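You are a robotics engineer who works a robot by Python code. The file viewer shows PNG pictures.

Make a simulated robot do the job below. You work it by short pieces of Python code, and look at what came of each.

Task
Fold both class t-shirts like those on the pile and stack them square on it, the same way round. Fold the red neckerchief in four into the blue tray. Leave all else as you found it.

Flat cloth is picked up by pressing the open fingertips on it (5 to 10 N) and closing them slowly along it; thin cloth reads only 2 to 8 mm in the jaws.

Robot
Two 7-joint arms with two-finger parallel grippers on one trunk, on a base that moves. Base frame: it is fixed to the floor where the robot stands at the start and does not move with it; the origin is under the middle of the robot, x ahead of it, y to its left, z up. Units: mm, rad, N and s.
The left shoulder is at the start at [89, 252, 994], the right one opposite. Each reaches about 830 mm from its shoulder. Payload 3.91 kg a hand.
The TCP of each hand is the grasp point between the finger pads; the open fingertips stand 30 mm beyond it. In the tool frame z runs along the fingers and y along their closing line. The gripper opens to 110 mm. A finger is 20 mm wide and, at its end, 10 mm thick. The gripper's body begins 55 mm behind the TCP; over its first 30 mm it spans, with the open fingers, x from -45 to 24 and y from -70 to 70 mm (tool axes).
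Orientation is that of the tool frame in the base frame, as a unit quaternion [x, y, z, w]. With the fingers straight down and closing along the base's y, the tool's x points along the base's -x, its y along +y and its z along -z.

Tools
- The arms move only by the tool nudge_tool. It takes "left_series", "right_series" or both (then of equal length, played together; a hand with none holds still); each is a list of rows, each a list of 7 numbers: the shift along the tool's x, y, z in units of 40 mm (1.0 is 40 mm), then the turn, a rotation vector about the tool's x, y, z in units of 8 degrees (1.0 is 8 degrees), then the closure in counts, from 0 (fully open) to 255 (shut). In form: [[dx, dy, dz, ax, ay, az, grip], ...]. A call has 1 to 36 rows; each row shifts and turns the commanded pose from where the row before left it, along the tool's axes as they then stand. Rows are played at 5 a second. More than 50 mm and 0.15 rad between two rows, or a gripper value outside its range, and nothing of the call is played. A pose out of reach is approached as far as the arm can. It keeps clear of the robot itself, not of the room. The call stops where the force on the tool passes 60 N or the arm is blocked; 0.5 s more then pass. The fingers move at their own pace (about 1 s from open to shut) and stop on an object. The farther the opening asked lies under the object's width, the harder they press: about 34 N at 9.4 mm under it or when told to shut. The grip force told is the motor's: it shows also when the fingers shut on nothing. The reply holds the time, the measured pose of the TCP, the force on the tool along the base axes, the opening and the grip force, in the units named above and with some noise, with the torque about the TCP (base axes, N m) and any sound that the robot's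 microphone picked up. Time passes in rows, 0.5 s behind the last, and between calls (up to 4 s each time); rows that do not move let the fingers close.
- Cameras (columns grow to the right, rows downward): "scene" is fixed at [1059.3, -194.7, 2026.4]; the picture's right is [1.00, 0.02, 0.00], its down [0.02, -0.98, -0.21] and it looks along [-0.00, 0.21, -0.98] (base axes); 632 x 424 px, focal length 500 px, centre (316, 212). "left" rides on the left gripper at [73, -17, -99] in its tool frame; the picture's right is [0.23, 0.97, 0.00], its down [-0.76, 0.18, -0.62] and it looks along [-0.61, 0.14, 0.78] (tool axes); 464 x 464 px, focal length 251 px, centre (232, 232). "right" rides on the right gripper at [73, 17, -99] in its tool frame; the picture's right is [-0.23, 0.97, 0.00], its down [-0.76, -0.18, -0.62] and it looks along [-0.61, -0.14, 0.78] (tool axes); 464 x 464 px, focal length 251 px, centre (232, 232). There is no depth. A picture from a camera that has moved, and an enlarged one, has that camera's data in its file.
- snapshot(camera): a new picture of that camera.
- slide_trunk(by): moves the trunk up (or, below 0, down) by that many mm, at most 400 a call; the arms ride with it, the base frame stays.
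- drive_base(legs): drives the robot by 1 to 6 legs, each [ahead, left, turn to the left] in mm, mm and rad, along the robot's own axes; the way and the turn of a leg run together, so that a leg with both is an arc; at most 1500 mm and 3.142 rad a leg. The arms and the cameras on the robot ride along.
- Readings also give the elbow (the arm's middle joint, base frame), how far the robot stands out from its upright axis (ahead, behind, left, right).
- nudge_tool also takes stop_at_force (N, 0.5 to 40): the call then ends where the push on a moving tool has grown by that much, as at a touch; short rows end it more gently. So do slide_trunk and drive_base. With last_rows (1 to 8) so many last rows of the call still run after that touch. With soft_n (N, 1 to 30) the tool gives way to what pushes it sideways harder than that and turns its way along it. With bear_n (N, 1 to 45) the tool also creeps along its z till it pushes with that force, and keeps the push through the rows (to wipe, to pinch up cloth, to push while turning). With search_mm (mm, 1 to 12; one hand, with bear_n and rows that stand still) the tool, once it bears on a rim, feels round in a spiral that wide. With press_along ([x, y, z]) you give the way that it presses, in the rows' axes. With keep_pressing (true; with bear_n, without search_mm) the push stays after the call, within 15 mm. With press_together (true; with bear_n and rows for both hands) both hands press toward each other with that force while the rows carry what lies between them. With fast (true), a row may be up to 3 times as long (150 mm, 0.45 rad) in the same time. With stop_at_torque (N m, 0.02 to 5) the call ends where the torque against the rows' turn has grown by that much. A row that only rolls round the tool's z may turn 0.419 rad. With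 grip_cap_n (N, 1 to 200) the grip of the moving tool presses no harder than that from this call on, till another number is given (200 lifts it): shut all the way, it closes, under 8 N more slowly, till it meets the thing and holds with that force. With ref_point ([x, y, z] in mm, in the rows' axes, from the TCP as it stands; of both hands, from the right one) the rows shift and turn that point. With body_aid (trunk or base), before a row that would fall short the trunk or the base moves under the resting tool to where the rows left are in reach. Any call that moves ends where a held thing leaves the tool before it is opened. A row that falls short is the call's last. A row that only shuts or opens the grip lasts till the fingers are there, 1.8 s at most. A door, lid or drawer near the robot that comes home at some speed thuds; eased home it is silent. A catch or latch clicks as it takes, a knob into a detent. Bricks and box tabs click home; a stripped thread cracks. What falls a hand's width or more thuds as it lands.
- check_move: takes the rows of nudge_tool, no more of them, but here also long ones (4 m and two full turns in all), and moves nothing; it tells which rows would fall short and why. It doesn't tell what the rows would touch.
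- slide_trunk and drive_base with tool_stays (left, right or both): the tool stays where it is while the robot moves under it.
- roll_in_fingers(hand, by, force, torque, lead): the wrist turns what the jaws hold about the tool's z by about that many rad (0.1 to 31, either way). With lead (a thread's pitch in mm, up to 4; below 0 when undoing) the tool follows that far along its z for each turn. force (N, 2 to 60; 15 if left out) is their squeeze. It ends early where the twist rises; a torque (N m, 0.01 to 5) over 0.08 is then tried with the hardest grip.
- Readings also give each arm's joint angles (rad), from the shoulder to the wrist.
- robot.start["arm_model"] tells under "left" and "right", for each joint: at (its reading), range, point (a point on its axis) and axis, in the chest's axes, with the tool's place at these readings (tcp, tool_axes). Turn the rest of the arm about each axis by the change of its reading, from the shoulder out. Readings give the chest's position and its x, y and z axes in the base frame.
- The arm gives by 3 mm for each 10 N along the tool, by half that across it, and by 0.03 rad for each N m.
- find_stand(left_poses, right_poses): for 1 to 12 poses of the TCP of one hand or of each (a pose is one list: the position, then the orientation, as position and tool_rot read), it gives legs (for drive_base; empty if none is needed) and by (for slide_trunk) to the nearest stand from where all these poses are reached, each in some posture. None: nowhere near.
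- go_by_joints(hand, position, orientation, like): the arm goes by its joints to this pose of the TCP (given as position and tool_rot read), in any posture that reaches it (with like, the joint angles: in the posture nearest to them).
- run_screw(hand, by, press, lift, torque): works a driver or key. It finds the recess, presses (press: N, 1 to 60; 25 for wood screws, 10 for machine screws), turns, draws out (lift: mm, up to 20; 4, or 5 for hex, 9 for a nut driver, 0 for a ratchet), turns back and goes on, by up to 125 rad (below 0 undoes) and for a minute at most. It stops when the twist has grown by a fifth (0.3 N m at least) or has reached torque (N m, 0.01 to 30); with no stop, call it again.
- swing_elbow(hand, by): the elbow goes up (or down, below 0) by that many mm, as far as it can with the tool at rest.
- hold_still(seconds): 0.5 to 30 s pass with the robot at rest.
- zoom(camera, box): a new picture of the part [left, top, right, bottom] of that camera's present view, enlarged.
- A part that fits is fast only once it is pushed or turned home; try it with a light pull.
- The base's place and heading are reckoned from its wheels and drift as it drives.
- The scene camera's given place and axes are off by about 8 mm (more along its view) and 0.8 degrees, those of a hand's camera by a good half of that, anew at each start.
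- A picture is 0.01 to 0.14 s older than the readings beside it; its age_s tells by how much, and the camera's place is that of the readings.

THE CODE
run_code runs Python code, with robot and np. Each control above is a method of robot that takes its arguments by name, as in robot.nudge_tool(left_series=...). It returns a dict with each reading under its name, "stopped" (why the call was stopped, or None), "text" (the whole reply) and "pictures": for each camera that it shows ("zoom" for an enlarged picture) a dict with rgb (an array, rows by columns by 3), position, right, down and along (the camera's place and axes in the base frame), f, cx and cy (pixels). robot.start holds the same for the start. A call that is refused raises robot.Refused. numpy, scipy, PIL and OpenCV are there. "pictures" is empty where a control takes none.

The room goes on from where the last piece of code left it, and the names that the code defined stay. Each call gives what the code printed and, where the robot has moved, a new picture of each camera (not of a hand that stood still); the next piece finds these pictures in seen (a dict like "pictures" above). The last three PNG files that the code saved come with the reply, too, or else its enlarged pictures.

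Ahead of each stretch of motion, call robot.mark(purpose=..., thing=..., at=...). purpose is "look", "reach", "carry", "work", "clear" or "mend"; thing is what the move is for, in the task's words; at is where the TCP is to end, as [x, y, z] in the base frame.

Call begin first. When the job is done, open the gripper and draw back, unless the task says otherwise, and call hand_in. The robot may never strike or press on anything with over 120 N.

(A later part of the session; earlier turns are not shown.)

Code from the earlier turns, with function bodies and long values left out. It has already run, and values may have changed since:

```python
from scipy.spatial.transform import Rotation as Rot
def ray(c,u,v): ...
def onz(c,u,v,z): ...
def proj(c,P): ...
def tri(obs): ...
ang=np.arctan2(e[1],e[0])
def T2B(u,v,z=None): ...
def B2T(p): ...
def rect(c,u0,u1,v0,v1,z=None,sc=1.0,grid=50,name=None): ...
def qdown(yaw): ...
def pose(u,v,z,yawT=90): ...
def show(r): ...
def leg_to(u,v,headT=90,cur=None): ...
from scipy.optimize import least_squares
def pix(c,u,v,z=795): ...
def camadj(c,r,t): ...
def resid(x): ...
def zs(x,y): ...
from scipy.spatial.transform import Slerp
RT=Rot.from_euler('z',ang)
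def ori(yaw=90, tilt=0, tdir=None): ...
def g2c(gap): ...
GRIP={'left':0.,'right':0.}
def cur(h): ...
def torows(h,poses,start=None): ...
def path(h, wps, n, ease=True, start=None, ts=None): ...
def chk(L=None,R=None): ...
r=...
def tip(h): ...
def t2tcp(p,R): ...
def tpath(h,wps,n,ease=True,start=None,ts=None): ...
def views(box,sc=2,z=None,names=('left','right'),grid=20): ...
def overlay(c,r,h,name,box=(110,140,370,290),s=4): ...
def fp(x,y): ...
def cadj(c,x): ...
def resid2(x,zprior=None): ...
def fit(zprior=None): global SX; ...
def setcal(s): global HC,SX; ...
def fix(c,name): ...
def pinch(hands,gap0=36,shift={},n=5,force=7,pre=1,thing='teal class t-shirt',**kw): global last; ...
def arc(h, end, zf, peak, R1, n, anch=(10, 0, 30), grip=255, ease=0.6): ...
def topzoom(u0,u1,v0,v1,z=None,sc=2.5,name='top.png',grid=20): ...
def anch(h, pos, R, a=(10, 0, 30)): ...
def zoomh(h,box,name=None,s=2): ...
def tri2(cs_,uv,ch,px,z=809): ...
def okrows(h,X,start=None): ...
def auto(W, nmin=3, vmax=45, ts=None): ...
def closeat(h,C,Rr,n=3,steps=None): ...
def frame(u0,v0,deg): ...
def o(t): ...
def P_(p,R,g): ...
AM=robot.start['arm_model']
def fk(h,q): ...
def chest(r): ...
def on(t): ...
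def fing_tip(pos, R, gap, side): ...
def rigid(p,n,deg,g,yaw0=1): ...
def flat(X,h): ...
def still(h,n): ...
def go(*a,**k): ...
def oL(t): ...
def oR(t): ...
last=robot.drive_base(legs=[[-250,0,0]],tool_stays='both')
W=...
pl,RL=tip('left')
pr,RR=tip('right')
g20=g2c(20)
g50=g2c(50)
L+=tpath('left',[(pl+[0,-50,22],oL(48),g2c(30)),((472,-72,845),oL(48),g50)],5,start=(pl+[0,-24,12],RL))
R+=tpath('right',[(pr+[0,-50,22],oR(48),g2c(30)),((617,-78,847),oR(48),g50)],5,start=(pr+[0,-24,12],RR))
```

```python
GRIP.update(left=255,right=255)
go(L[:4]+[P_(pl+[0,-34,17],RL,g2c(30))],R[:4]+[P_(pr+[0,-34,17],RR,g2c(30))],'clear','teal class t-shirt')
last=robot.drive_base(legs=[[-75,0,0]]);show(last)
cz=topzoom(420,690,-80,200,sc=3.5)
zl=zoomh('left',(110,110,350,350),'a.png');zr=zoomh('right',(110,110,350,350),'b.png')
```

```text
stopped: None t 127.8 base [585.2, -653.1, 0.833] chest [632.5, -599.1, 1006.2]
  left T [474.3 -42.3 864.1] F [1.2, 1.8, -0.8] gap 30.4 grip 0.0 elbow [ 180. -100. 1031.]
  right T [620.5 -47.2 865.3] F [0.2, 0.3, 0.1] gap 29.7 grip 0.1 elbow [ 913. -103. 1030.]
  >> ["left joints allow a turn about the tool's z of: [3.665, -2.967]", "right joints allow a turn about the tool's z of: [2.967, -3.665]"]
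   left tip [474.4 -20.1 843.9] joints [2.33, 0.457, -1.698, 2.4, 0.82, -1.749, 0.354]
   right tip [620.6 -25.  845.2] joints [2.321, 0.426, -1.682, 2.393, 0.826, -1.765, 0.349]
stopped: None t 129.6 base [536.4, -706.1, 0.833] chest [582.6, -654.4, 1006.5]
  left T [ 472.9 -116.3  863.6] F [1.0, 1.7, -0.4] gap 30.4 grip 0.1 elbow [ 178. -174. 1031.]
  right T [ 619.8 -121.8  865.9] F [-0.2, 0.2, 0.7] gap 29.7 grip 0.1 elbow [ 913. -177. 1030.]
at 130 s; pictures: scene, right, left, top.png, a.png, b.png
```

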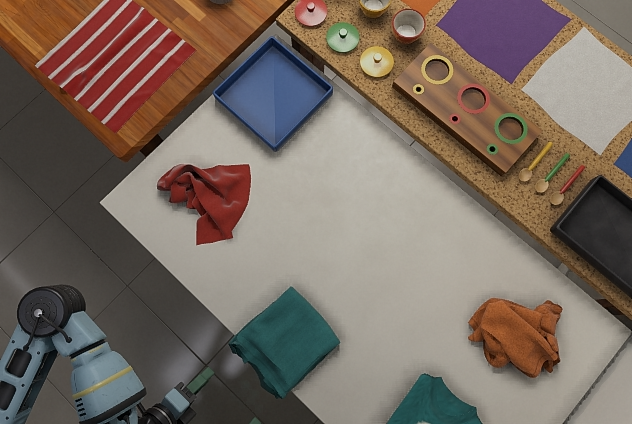

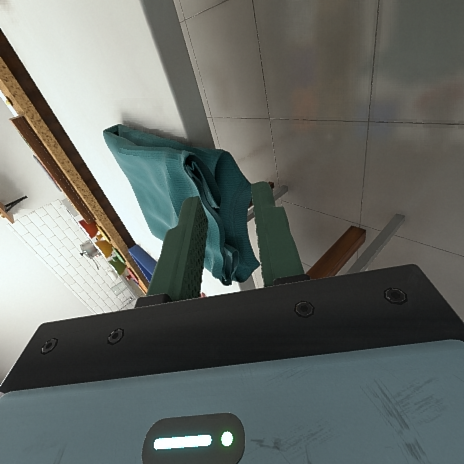

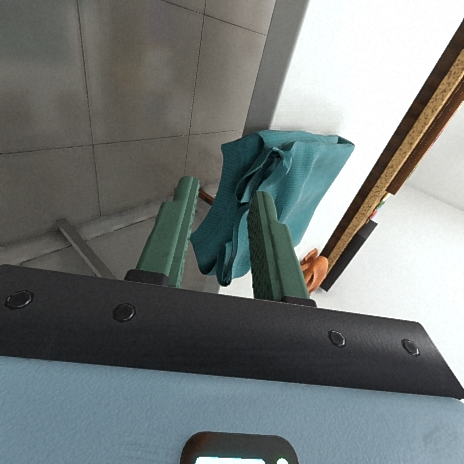

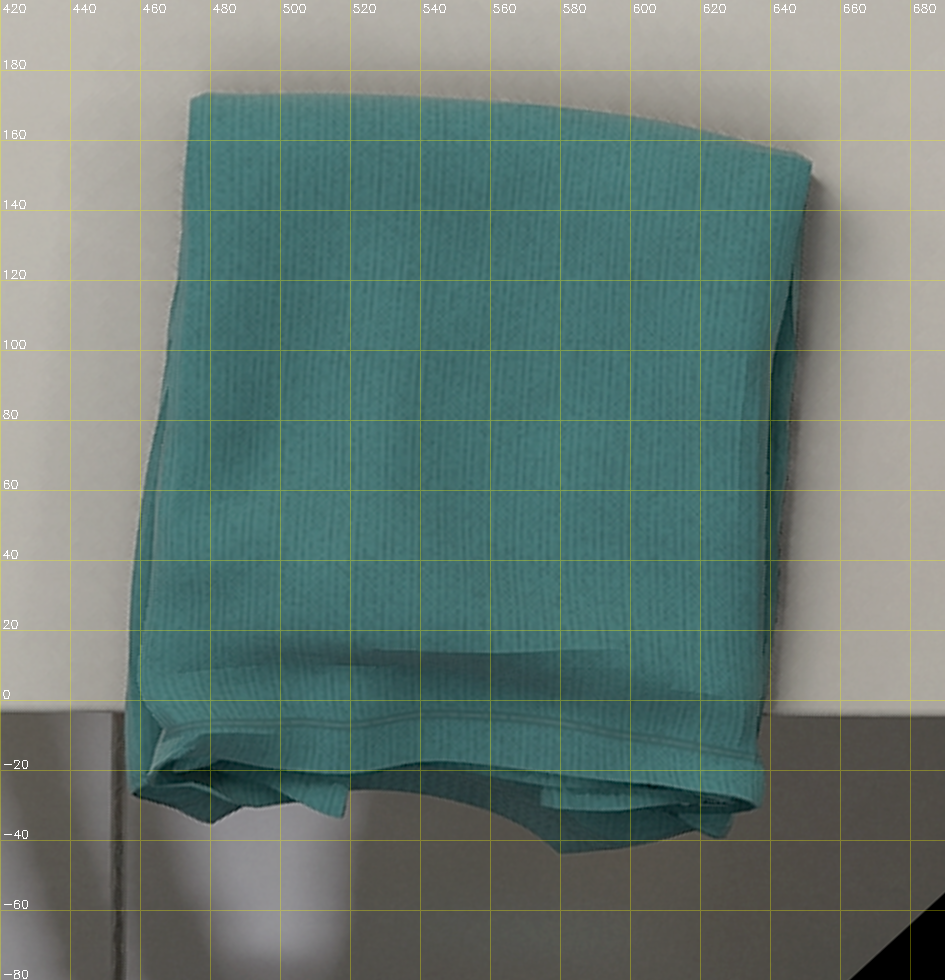

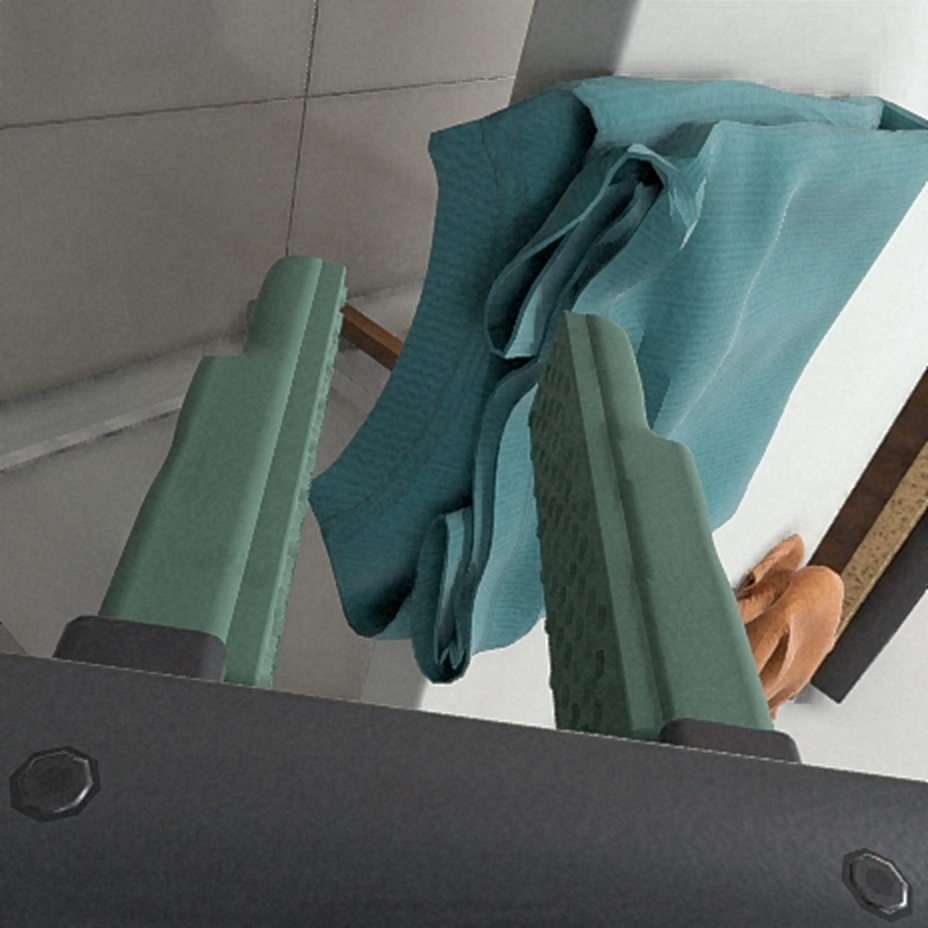

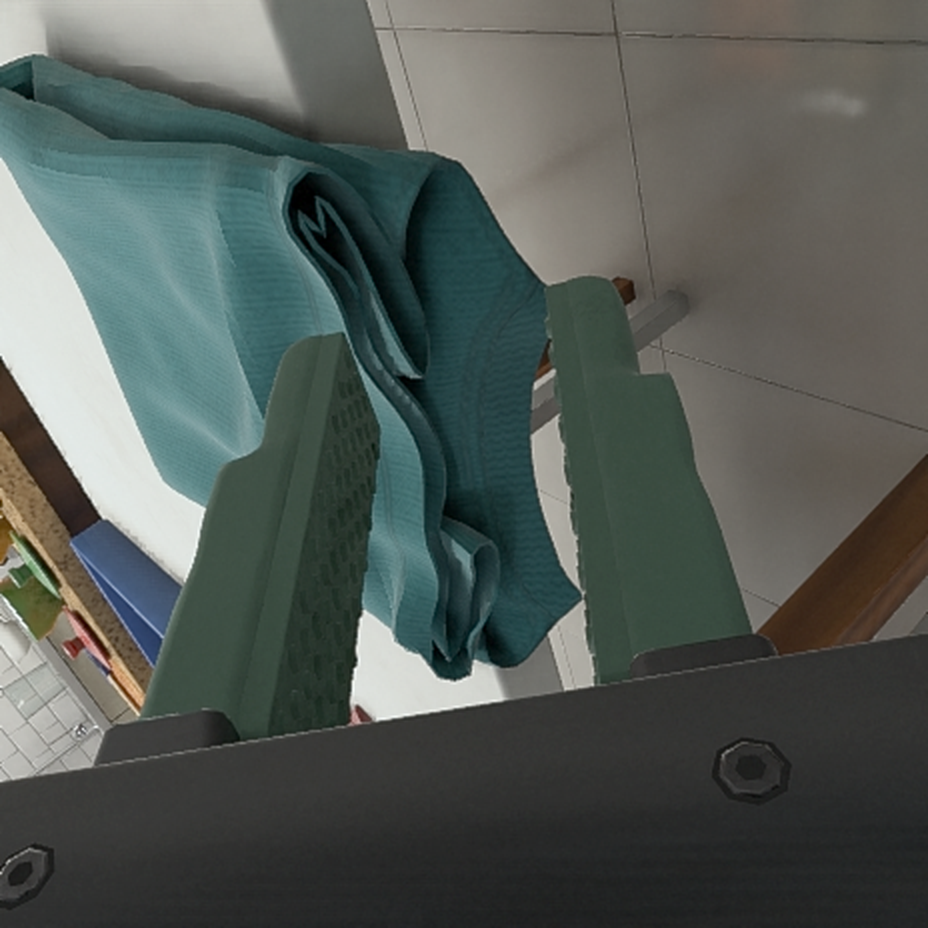

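```python
for nm,a,b in(('collarL',(430,135),(580,598)),('collarR',(310,490),(548,288)),('shL',(575,85),(510,665)),('shR',(365,635),(440,157)),('hemL',(640,150),(455,678)),('hemR',(440,682),(305,170))):
    X,e=tri([(zl,*a),(zr,*b)]);print(nm,np.round(B2T(X),1),e)
print('edge',np.round(B2T(onz(zl,640,5,804)),1),np.round(B2T(onz(zl,622,70,804)),1),np.round(B2T(onz(zr,262,5,806)),1),np.round(B2T(onz(zr,297,120,806)),1))
print('crease',np.round(B2T(onz(fix(seen['left'],'left'),354,146,820)),1),np.round(B2T(onz(fix(seen['right'],'right'),104,131,822)),1))
print(tip('left')[0],tip('right')[0])
```

```text
collarL [472.7 -34.6 783.6] [0.4, 0.4]
collarR [582.1 -39.6 772.6] [0.2, 0.2]
shL [453.6 -21.  807.8] [0.1, 0.1]
shR [625.7 -34.5 795.8] [3.6, 3.6]
hemL [460.9 -15.8 825.1] [0.8, 0.8]
hemR [632.6 -22.4 820.9] [2.3, 2.3]
edge [4.395e+02 7.000e-01 8.040e+02] [453.3   2.  804. ] [662.   -6.2 806. ] [636.6  -3.8 806. ]
crease [489.2 240.  820. ] [641.1 179.1 822. ]
[472.90969038 -94.07134327 843.48384435] [619.91645746 -99.59520871 845.76047014]
at 130 s; pictures: none, as the robot has not moved
```

```python
def chestpose(ub,vb,head,zc=1006,xc=74.7,pitch=36.05):
    a=np.radians(head);Rz=Rot.from_euler('z',a)
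    return np.array([ub,vb,0])+Rz.apply([xc,0,zc]),(Rz*Rot.from_euler('y',pitch,degrees=True)).as_matrix()
def ik(h,ptip,Rw,ch,q0,dz=25):
    cp,cR=ch;Rt=(RT.inv()*Rw);tgt=t2tcp(ptip,Rw);rg=np.array(AM[h]['range'])
    def f(q):
        P,t,R=fk(h,q);Pw=cp+P@cR.T
        e=Pw[3][2]-(Pw[1][2]+Pw[5][2])/2-dz
        return np.r_[cp+cR@t-tgt,300*((Rot.from_matrix(cR)*R).inv()*Rt).as_rotvec(),0.03*e,0.3*(q-q0)]
    s=least_squares(f,np.clip(q0,rg[:,0]+.011,rg[:,1]-.011),bounds=(rg[:,0]+.01,rg[:,1]-.01),max_nfev=40)
    P,t,R=fk(h,s.x);return s.x,np.linalg.norm(s.fun[:6]),cp+P@cR.T
qL=np.array([2.3,.2,-1.6,1.2,1.7,-1.7,-.6]);qR=qL.copy()
for ub,vb,hd in((540,-250,60),(560,-250,62),(580,-240,65),(560,-260,55),(600,-260,55),(560,-230,70)):
    ch=chestpose(ub,vb,hd);out=[]
    for v,z,t in((30,1050,20),(130,950,0),(235,850,-12)):
        a,ea,Pa=ik('left',(853,v,z),oL(t),ch,qL);b,eb,Pb=ik('right',(1005,v,z),oR(t),ch,qR)
        out.append((round(ea),round(eb),int(Pb[3][0]),int(np.linalg.norm(Pa[5]-Pa[1])),int(np.linalg.norm(Pb[5]-Pb[1])),round(a[5],2),round(b[5],2)))
    print(ub,vb,hd,out)
```

```text
540 -250 60 [(0, 0, 1109, 552, 415, np.float64(-2.0), np.float64(-1.63)), (0, 0, 1087, 545, 504, np.float64(-1.75), np.float64(-1.75)), (0, 0, 991, 589, 616, np.float64(-1.6), np.float64(-1.79))]
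560 -250 62 [(0, 0, 1132, 540, 400, np.float64(-2.0), np.float64(-1.66)), (0, 0, 1109, 536, 487, np.float64(-1.75), np.float64(-1.74)), (0, 0, 1024, 582, 600, np.float64(-1.6), np.float64(-1.79))]
580 -240 65 [(0, 0, 1158, 532, 376, np.float64(-2.0), np.float64(-1.71)), (0, 0, 1136, 527, 459, np.float64(-1.75), np.float64(-1.74)), (0, 0, 1068, 574, 571, np.float64(-1.59), np.float64(-1.79))]
560 -260 55 [(0, 0, 1113, 518, 429, np.float64(-2.0), np.float64(-1.56)), (0, 0, 1084, 510, 526, np.float64(-1.75), np.float64(-1.75)), (0, 0, 923, 555, 642, np.float64(-1.58), np.float64(-1.81))]
600 -260 55 [(0, 0, 1152, 484, 414, np.float64(-2.0), np.float64(-1.58)), (0, 0, 1116, 475, 513, np.float64(-1.74), np.float64(-1.75)), (0, 0, 986, 523, 632, np.float64(-1.57), np.float64(-1.78))]
560 -230 70 [(6, 0, 1149, 557, 367, np.float64(-1.84), np.float64(-1.84)), (0, 0, 1130, 561, 438, np.float64(-1.75), np.float64(-1.74)), (0, 0, 1078, 607, 545, np.float64(-1.62), np.float64(-1.78))]
at 130 s; pictures: none, as the robot has not moved
```

```python
g84=g2c(84)
W={'left':[((468,-80,822),oL(78),g84),((467,-30,815),oL(80),g84)],'right':[((618,-86,822),oR(78),g84),((619,-36,815),oR(80),g84)]}
L,R=auto(W,nmin=9)
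go(L,R,'reach','teal class t-shirt')
zl=zoomh('left',(60,60,400,400),'a.png');zr=zoomh('right',(60,60,400,400),'b.png')
def edgev(c,pts): return [np.round(B2T(onz(c,*p,806)),1) for p in pts]
```

```text
stopped: None t 131.8 base [536.2, -706.4, 0.833] chest [582.8, -654.2, 1006.4]
  left T [466.7 -58.7 820.2] F [1.8, 2.3, -1.1] gap 83.6 grip 0.2 elbow [ 210. -162. 1002.]
  right T [619.2 -65.1 820.1] F [-0.3, 0.1, 0.9] gap 83.9 grip 0.0 elbow [ 867. -164. 1014.]
  >> ["left joints allow a turn about the tool's z of: [4.189, -4.189]", "right joints allow a turn about the tool's z of: [4.189, -4.189]"]
   left tip [466.7 -29.2 815. ] joints [2.276, 0.346, -2.164, 2.267, 0.031, -1.854, 0.565]
   right tip [619.3 -35.5 814.9] joints [2.311, 0.264, -2.19, 2.25, 0.082, -1.866, 0.621]
at 132 s; pictures: scene, right, left, a.png, b.png
```

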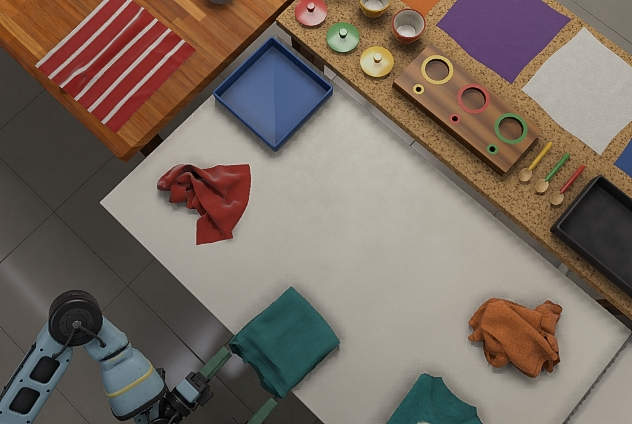

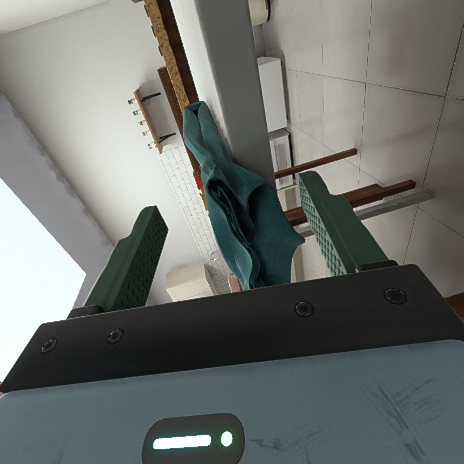

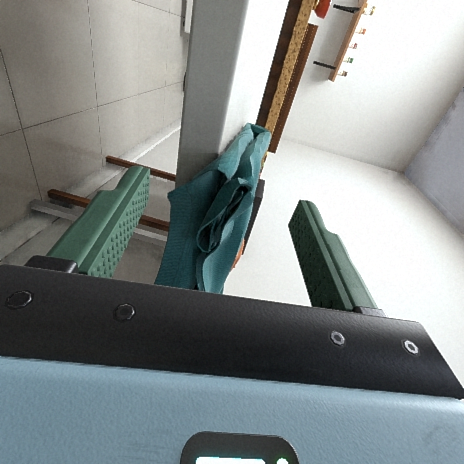

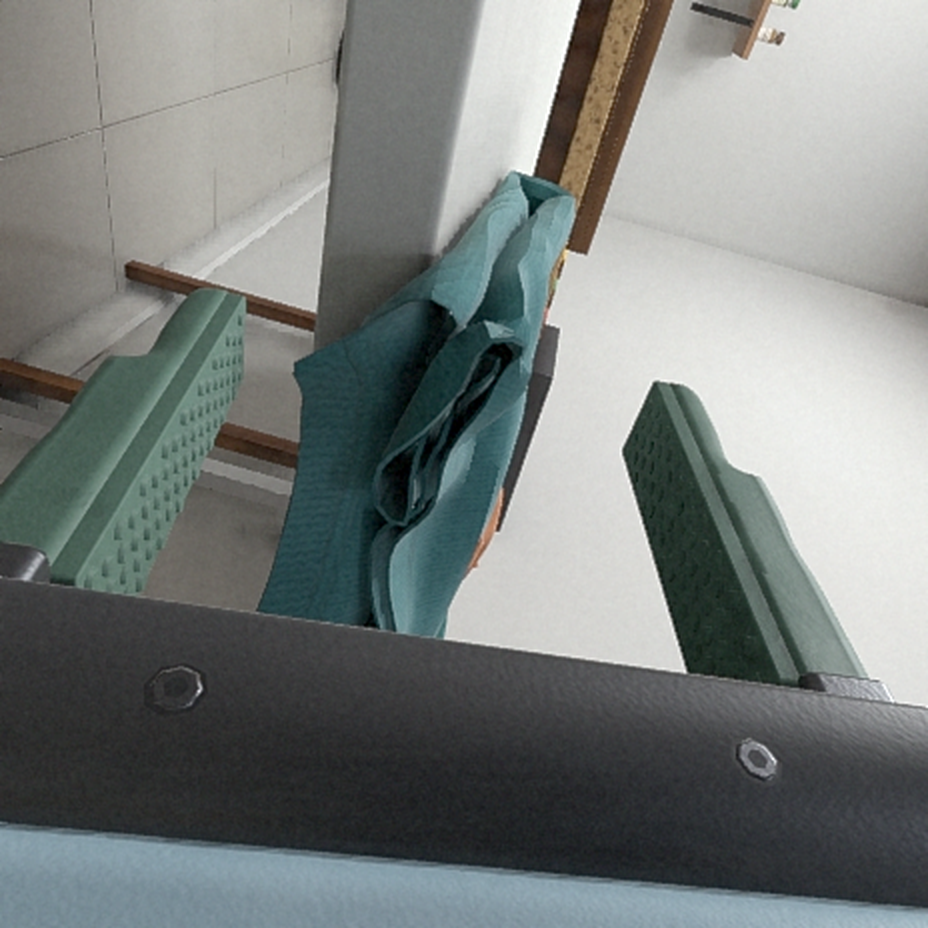

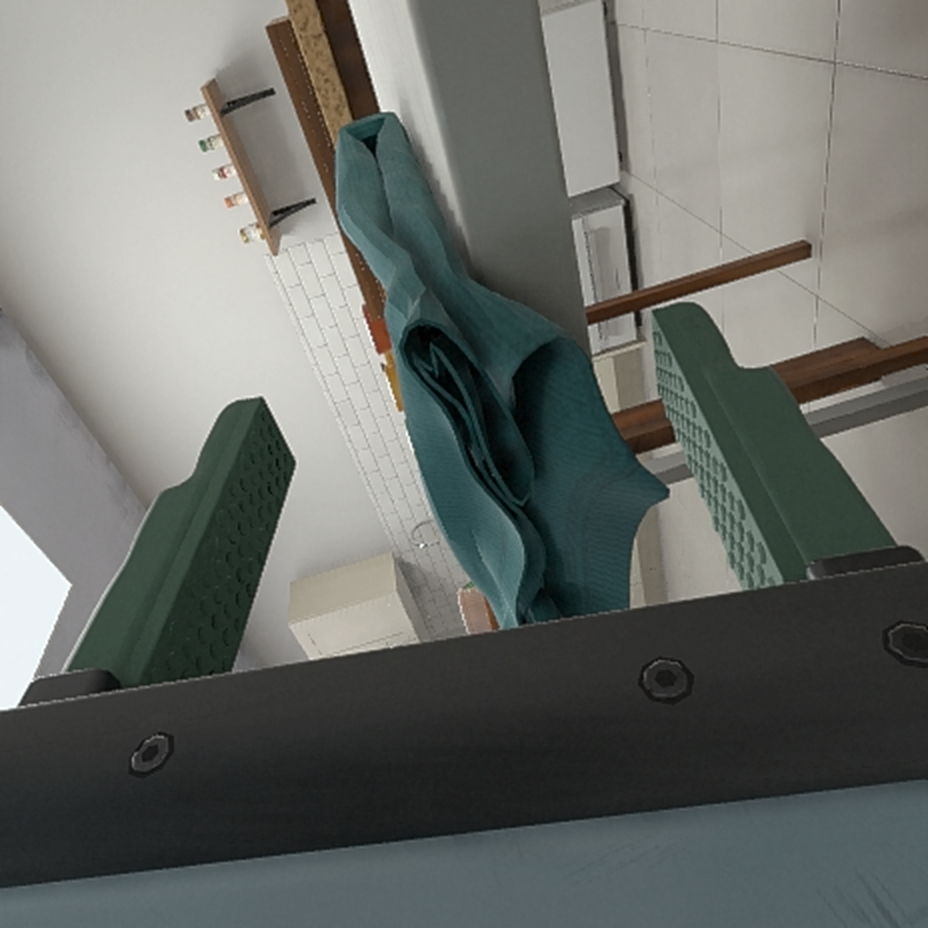

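```python
def onv(c,u_,v_,vv):
    p,d=ray(c,u_,v_);p=B2T(p);d=RT.inv().apply(d);return p+d*(vv-p[1])/d[1]
for c,pts,vv in((zl,[(478,5),(437,240),(348,5),(316,340)],0),(zr,[(410,5),(465,245),(540,5),(586,340)],-5)):
    print(np.round(B2T(c['position']),1),[np.round(onv(c,*p,vv),1).tolist() for p in pts])
cz=topzoom(420,690,-80,60,sc=4)
```

```text
[ 392.3 -156.7  824.1] [[403.2, 0.0, 801.5], [449.3, 0.0, 803.2], [409.5, 0.0, 776.4], [484.2, 0.0, 777.6]]
[ 700.3 -167.6  816.4] [[690.9, -5.0, 801.3], [641.9, -5.0, 802.4], [684.4, -5.0, 775.7], [607.1, -5.0, 776.8]]
at 132 s; pictures: top.png
```

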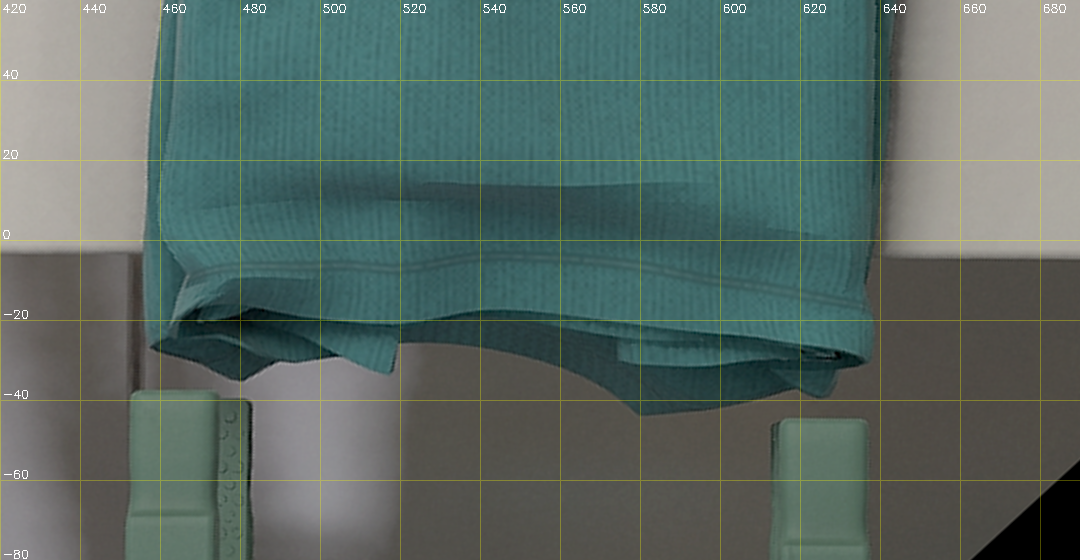

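```python
L=closeat('left',(469,-2.5,813),oL(80),n=3,steps=[68,52,38,26,17]);R=closeat('right',(619,-5.5,813),oR(80),n=3,steps=[68,52,38,26,17])
go(L,R,'reach','teal class t-shirt')
zl=zoomh('left',(110,80,350,320),'a.png');zr=zoomh('right',(110,80,350,320),'b.png')
cz=topzoom(420,690,-80,200,sc=3)
```

```text
stopped: None t 140.1 base [536.2, -706.4, 0.833] chest [582.8, -654.3, 1006.7]
  left T [469.6 -33.1 818.3] F [1.8, 2.1, -1.5] gap 8.3 grip 3.3 elbow [ 209. -163. 1006.]
  right T [619.2 -35.1 817.9] F [-0.7, 0.3, 0.9] gap 8.7 grip 9.4 elbow [ 872. -165. 1018.]
  >> ["left joints allow a turn about the tool's z of: [4.014, -4.189]", "right joints allow a turn about the tool's z of: [4.189, -4.014]"]
   left tip [469.6  -3.6 813. ] joints [2.286, 0.349, -2.161, 2.19, 0.04, -1.765, 0.562]
   right tip [619.3  -5.5 812.7] joints [2.325, 0.278, -2.196, 2.164, 0.082, -1.761, 0.616]
at 140 s; pictures: scene, right, left, a.png, b.png, top.png
```

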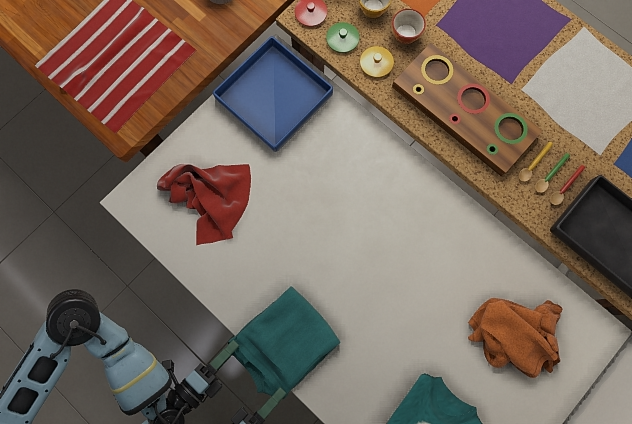

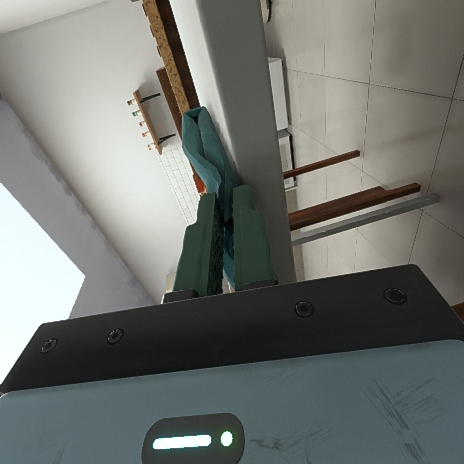

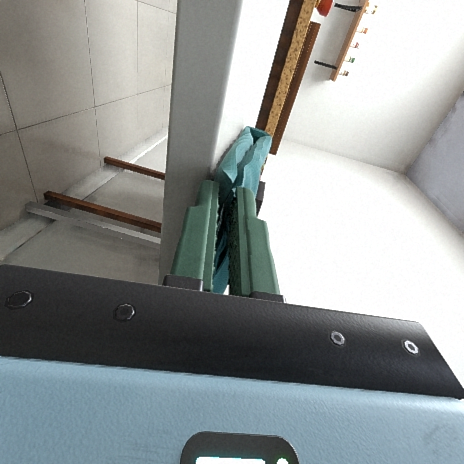

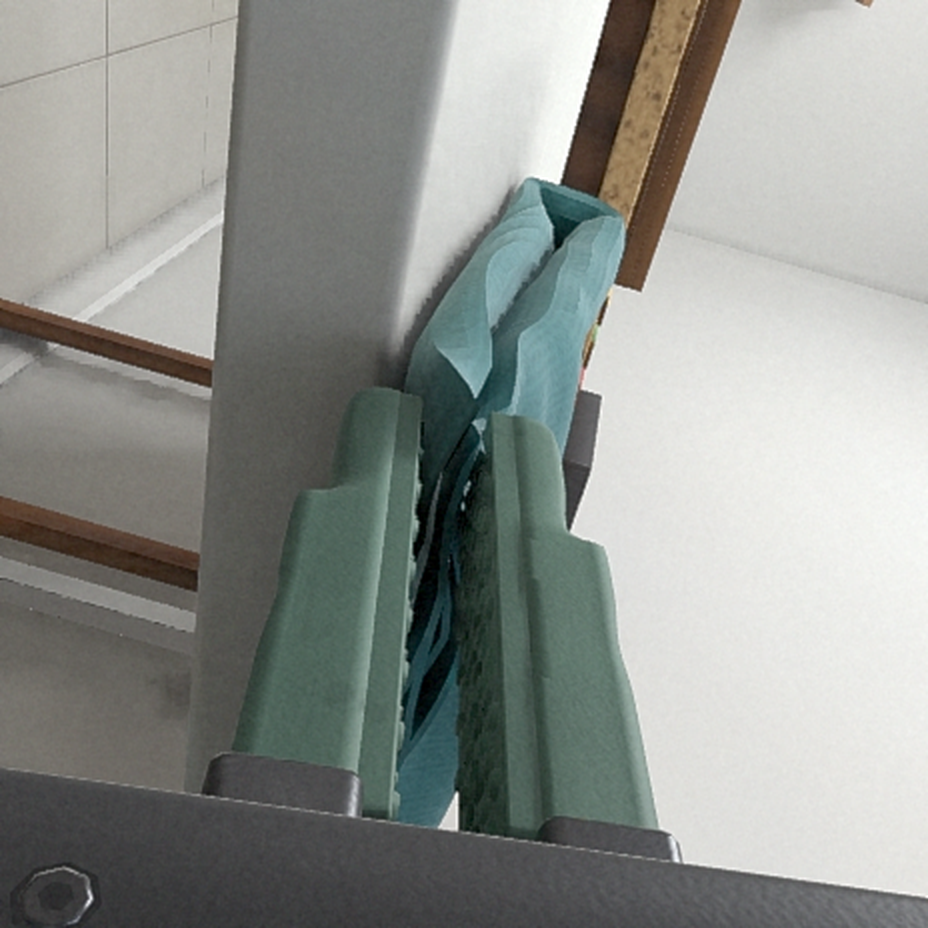

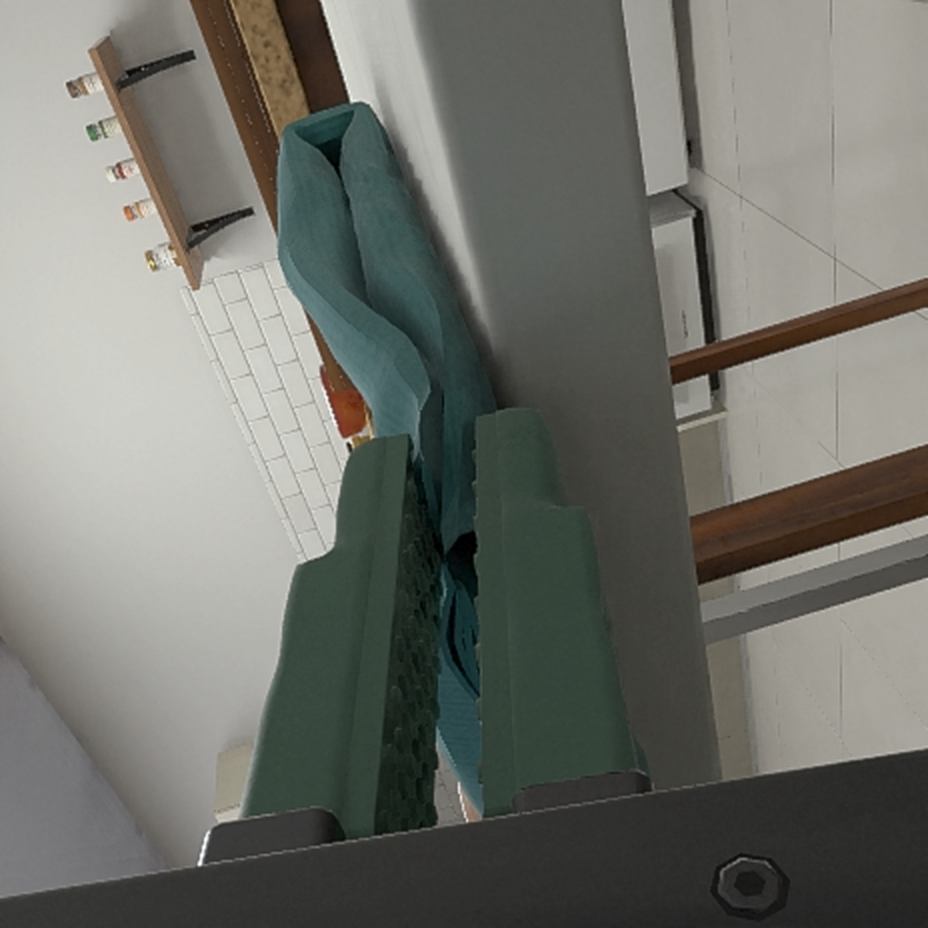

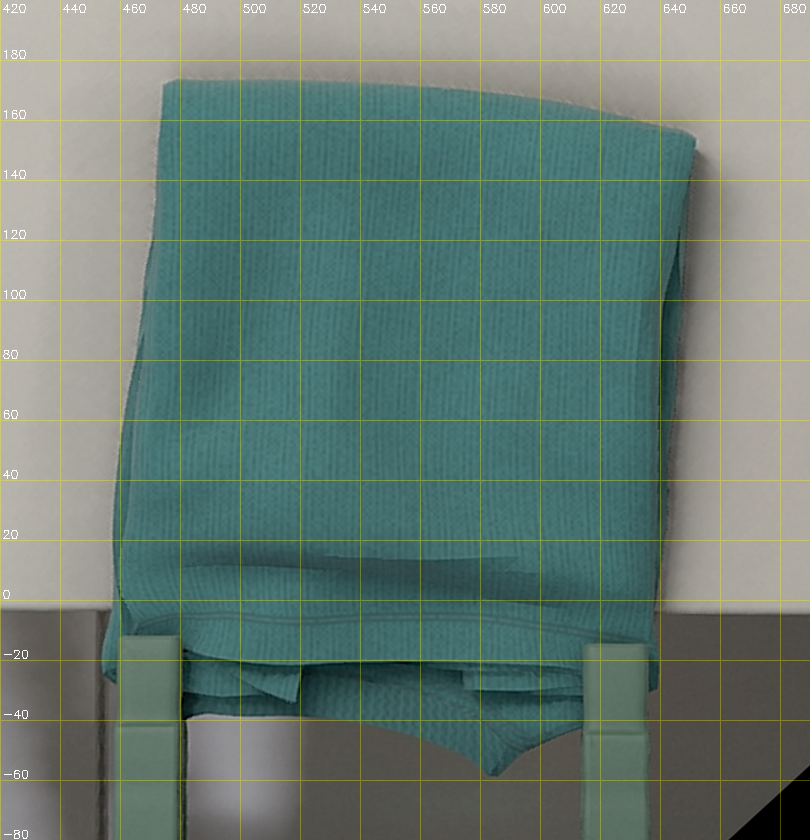

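```python
pl,RL=tip('left');pr,RR=tip('right');g24=g2c(26)
L=[P_(pl+[0,-6,0],RL,255),P_(pl+[0,-13,0],RL,255),P_(pl+[0,-13,0],RL,255),P_(pl+[0,-13,0],RL,g24),P_(pl+[1,-6,0],RL,g24),P_(pl+[1,1,0],RL,g24),P_(pl+[1,1,0],RL,g24),P_(pl+[1,1,0],RL,255),P_(pl+[1,1,0],RL,255)]
R=[P_(pr+[0,-3,0],RR,255)]+[P_(pr+[0,-6,0],RR,255)]*8
go(L,R,'reach','teal class t-shirt')
cz=topzoom(420,690,-80,200,sc=3)
```

```text
stopped: None t 152.0 base [536.2, -706.4, 0.833] chest [582.9, -653.9, 1005.5]
  left T [470.4 -31.8 818.1] F [2.0, 2.5, -1.1] gap 7.4 grip 13.5 elbow [ 210. -162. 1007.]
  right T [619.1 -40.9 817.9] F [0.0, 0.3, 1.0] gap 8.7 grip 9.3 elbow [ 871. -164. 1017.]
  >> ["left joints allow a turn about the tool's z of: [4.014, -4.189]", "right joints allow a turn about the tool's z of: [4.189, -4.189]"]
   left tip [470.5  -2.2 812.8] joints [2.293, 0.349, -2.162, 2.187, 0.042, -1.758, 0.564]
   right tip [619.2 -11.3 812.7] joints [2.323, 0.276, -2.194, 2.182, 0.082, -1.782, 0.614]
at 154 s; pictures: scene, right, top.png
```

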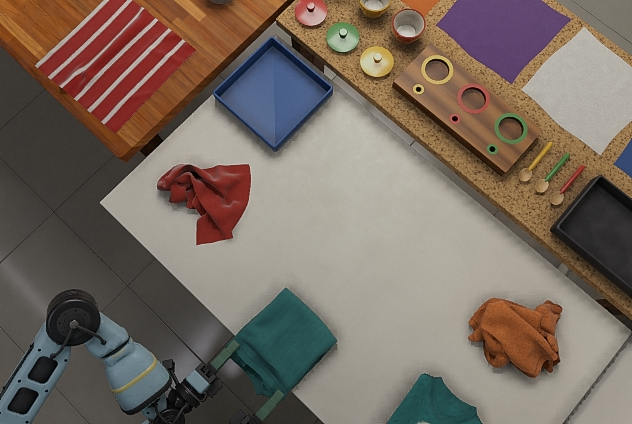

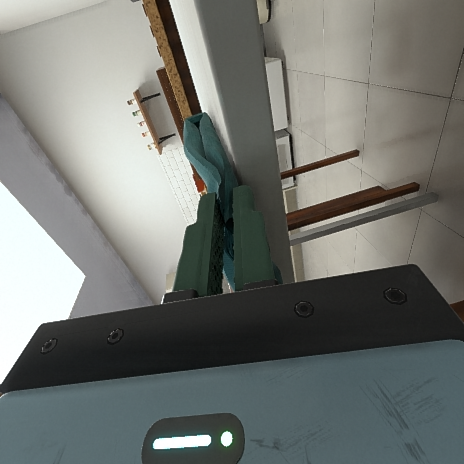

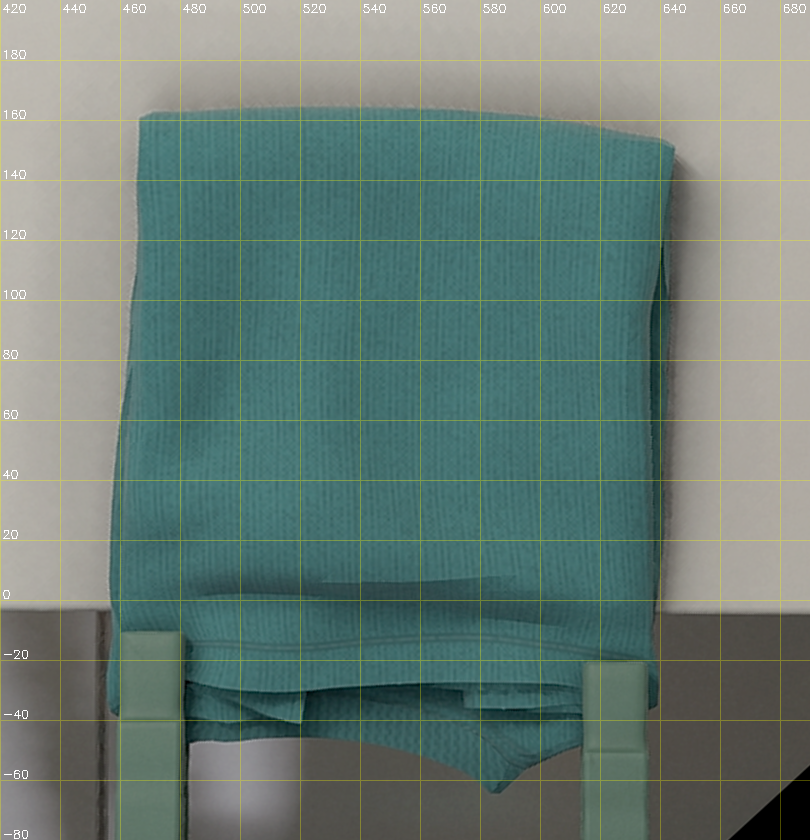

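```python
W={'left':[((470,0,850),oL(72),255),((470,22,950),oL(48),255),((470,20,1040),oL(30),255)],'right':[((619,-8,850),oR(72),255),((619,18,950),oR(48),255),((619.5,20,1041),oR(30),255)]}
L,R=auto(W,nmin=16)
go(L,R,'carry','teal class t-shirt')
zl=zoomh('left',(60,0,400,340),'a.png');zr=zoomh('right',(60,0,400,340),'b.png')
```

```text
stopped: None t 163.4 base [536.2, -706.4, 0.833] chest [582.8, -653.8, 1005.9]
  left T [ 471.     4.2 1065.7] F [0.7, 1.1, -0.7] gap 7.1 grip 12.4 elbow [ 196. -203. 1145.]
  right T [ 618.     5.6 1067.2] F [0.3, 0.0, 0.3] gap 8.5 grip 8.8 elbow [ 891. -210. 1153.]
  >> ["left joints allow a turn about the tool's z of: [2.618, -3.316]", "right joints allow a turn about the tool's z of: [3.316, -2.618]"]
   left tip [ 470.9   19.2 1039.7] joints [2.684, 0.4, -1.499, 1.592, 1.531, -1.637, -0.375]
   right tip [ 618.    20.5 1041.1] joints [2.712, 0.356, -1.536, 1.545, 1.567, -1.599, -0.396]
at 166 s; pictures: scene, right, left, a.png, b.png
```

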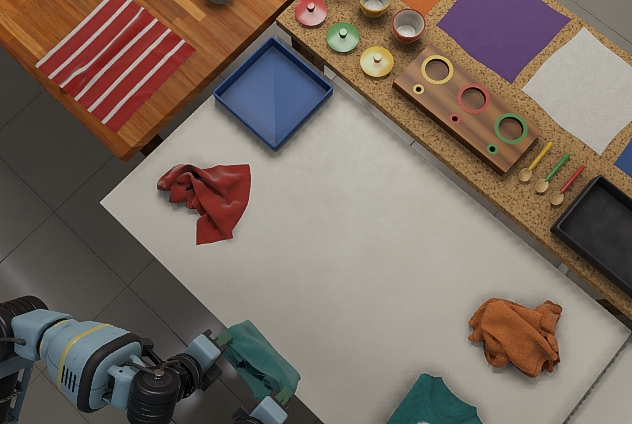

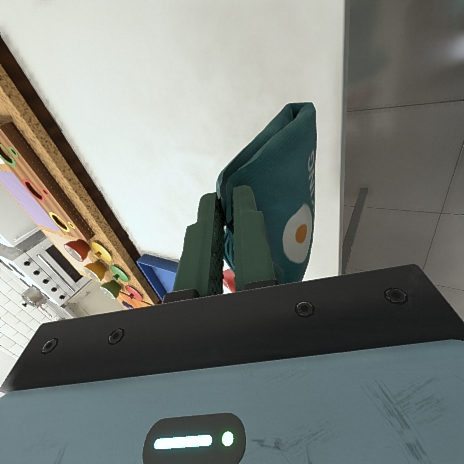

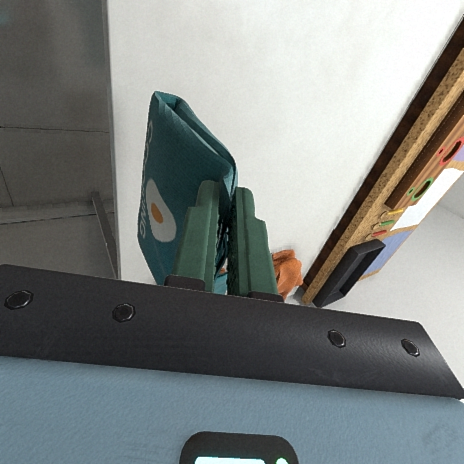

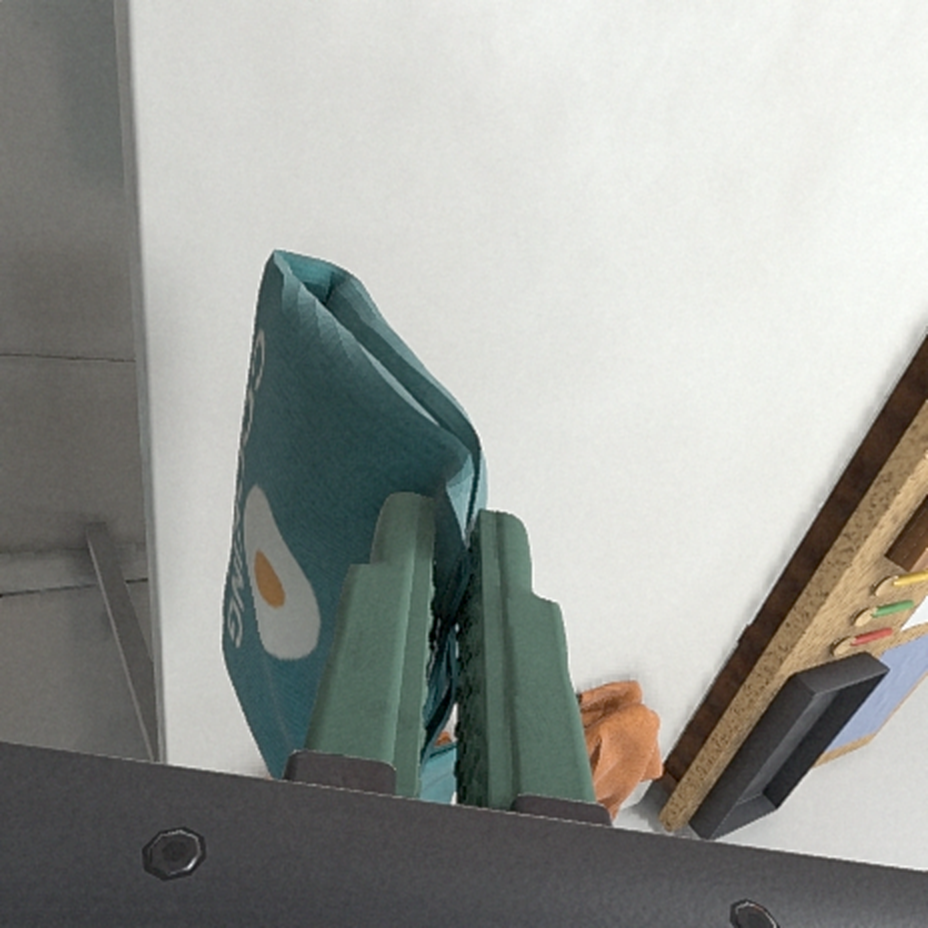

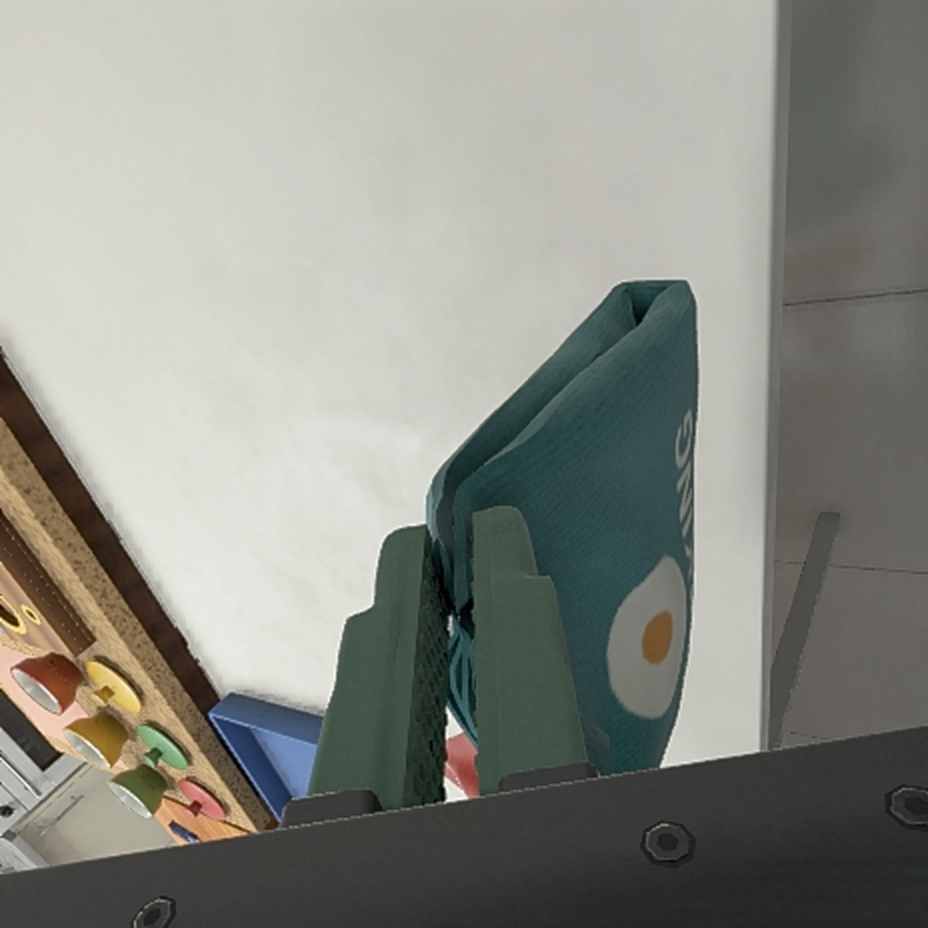

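```python
def baseT():
    x,y,th=last['robot x, y, heading'];p=B2T([x,y,0]);return p[0],p[1],np.degrees(th-ang)
def tocur(p,R,stand):
    b=baseT();r=Rot.from_euler('z',b[2]-stand[2],degrees=True)
    return r.apply(np.array(p,float)-[stand[0],stand[1],0])+[b[0],b[1],0],r*R
ST=(500,-255,62);print(baseT())
a=tocur((853,30,1048),oL(30),ST);b=tocur((1001,30,1049),oR(30),ST);print(a[0],b[0])
def pairpath(a,b,n,grip=255):
    # carry both hands as one rigid pair from here to poses a, b
    (pl,RL),(pr,RR)=tip('left'),tip('right');m0=(pl+pr)/2;m1=(a[0]+b[0])/2;d0=pr-pl;d1=b[0]-a[0]
    y0,y1=np.arctan2(d0[1],d0[0]),np.arctan2(d1[1],d1[0]);l0,l1=np.hypot(*d0[:2]),np.hypot(*d1[:2]);y1=y0+(y1-y0+np.pi)%(2*np.pi)-np.pi
    sl,sr=Slerp([0,1],Rot.concatenate([RL,a[1]])),Slerp([0,1],Rot.concatenate([RR,b[1]]));L=[];R=[]
    for k in np.arange(1,n+1)/n:
        k=min(1,0.3*k+0.7*(3*k*k-2*k**3));y=y0+(y1-y0)*k;l=l0+(l1-l0)*k;d=np.array([l*np.cos(y),l*np.sin(y),d0[2]+(d1[2]-d0[2])*k]);m=m0+(m1-m0)*k
        L.append(P_(m-d/2,sl([k])[0],grip));R.append(P_(m+d/2,sr([k])[0],grip))
    return L,R
L,R=pairpath(a,b,14)
go(L,R,'carry','teal class t-shirt');print(last['stands out'])
e=B2T(last['right_elbow']);bb=baseT();r=Rot.from_euler('z',ST[2]-bb[2],degrees=True);print('elbow there',r.apply(e-[bb[0],bb[1],0])+[ST[0],ST[1],0])
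```

```text
(np.float64(547.9065908009359), np.float64(-573.6522207437581), np.float64(89.39788473004124))
[ 730.16382176 -158.18104032 1048.        ] [ 861.56301317  -90.07632317 1049.        ]
CHECK: left hand would fall short: row 10, 11, 12, 13, 14 (row 10: the arm would meet the robot's body; short by 17.0 mm and 0.017 rad; no clear posture reaches the last pose from here; it does with the base -71.0 mm ahead and -71.0 to the left and the trunk moved by 150.0; with body_aid the robot looks for a place from which the rows are in reach)
Traceback (most recent call last):
  File "code66", line 19, in <module>
    go(L,R,'carry','teal class t-shirt');print(last['stands out'])
    ~~^^^^^^^^^^^^^^^^^^^^^^^^^^^^^^^^^^
  File "code50", line 6, in go
    if r is None: raise RuntimeError('reach check failed; nothing moved')
                  ^^^^^^^^^^^^^^^^^^^^^^^^^^^^^^^^^^^^^^^^^^^^^^^^^^^^^^^
RuntimeError: reach check failed; nothing moved
at 171 s; pictures: scene
```

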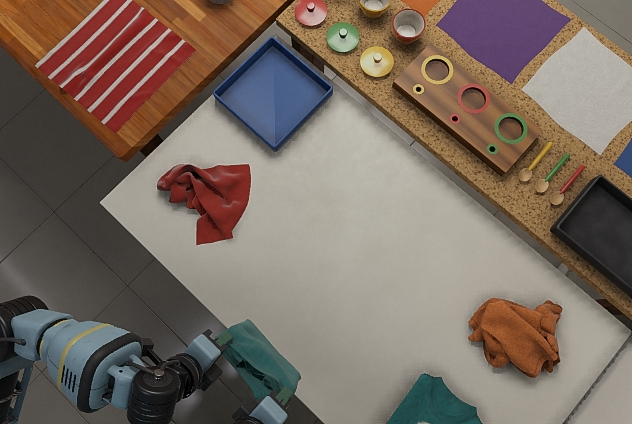

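```python
def test(stand,seq):
    L=[];R=[]
    for v,z,t in seq:
        a=tocur((853,v,z),oL(t),stand);b=tocur((1001,v,z),oR(t),stand);L.append(P_(*a,255));R.append(P_(*b,255))
    ch=chestpose(*stand);el=[int(ik('right',(1001,v,z),oR(t),ch,qR)[2][3][0]) for v,z,t in seq]
    print(stand,el,chk(L,R)['text'][:230])
for st in((530,-380,66),(540,-350,66),(520,-330,64),(550,-400,70),(560,-420,70)):
    test(st,[(30,1048,30),(40,1010,25),(130,935,15)])
for st in((500,-255,62),(520,-250,63),(530,-260,64)):
    test(st,[(130,935,15),(215,855,-10)])
```

```text
(530, -380, 66) [1096, 1097, 1063] left hand would fall short: row 1, 2, 3 (row 1: the arm would meet the robot's body; short by 31.0 mm and 0.052 rad; the last pose is in reach with the trunk moved by 100.0 mm; with body_aid the robot looks for a place from which 
(540, -350, 66) [1113, 1111, 1087] left hand would fall short: row 1, 2, 3 (row 1: the arm would meet the robot's body; short by 30.0 mm and 0.052 rad; the last pose is in reach with the trunk moved by 100.0 mm; with body_aid the robot looks for a place from which 
(520, -330, 64) [1094, 1092, 1073] left hand would fall short: row 1, 2, 3 (row 1: the arm would meet the robot's body; short by 43.0 mm and 0.07 rad; the last pose is in reach with the trunk moved by 100.0 mm; with body_aid the robot looks for a place from which t
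(550, -400, 70) [1117, 1115, 1080] left hand would fall short: row 1, 2, 3 (row 1: the arm would meet the robot's body; short by 35.0 mm and 0.052 rad; no clear posture reaches the last pose from here; it does with the base 100.0 mm ahead and 0.0 to the left and th
(560, -420, 70) [1119, 1119, 1076] left hand would fall short: row 1, 2, 3 (row 1: the arm would meet the robot's body; short by 21.0 mm and 0.035 rad; the last pose is in reach with the trunk moved by 150.0 mm; with body_aid the robot looks for a place from which 
(500, -255, 62) [1075, 990] left hand would fall short: row 1, 2 (row 1: the arm would meet the robot's body; short by 29.0 mm and 0.07 rad; no clear posture reaches the last pose from here; it does with the base 0.0 mm ahead and -100.0 to the left; it does 
(520, -250, 63) [1096, 1020] left hand would fall short: row 1 (row 1: the arm would meet the robot's body; short by 16.0 mm and 0.035 rad; the last pose is in reach with the trunk moved by 100.0 mm; with body_aid the robot looks for a place from which the ro
(530, -260, 64) [1105, 1025] left hand would fall short: row 1 (row 1: the arm would meet the robot's body; short by 9.0 mm and 0.017 rad; the last pose is in reach with the trunk moved by 100.0 mm; with body_aid the robot looks for a place from which the row
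at 180 s; pictures: scene
```

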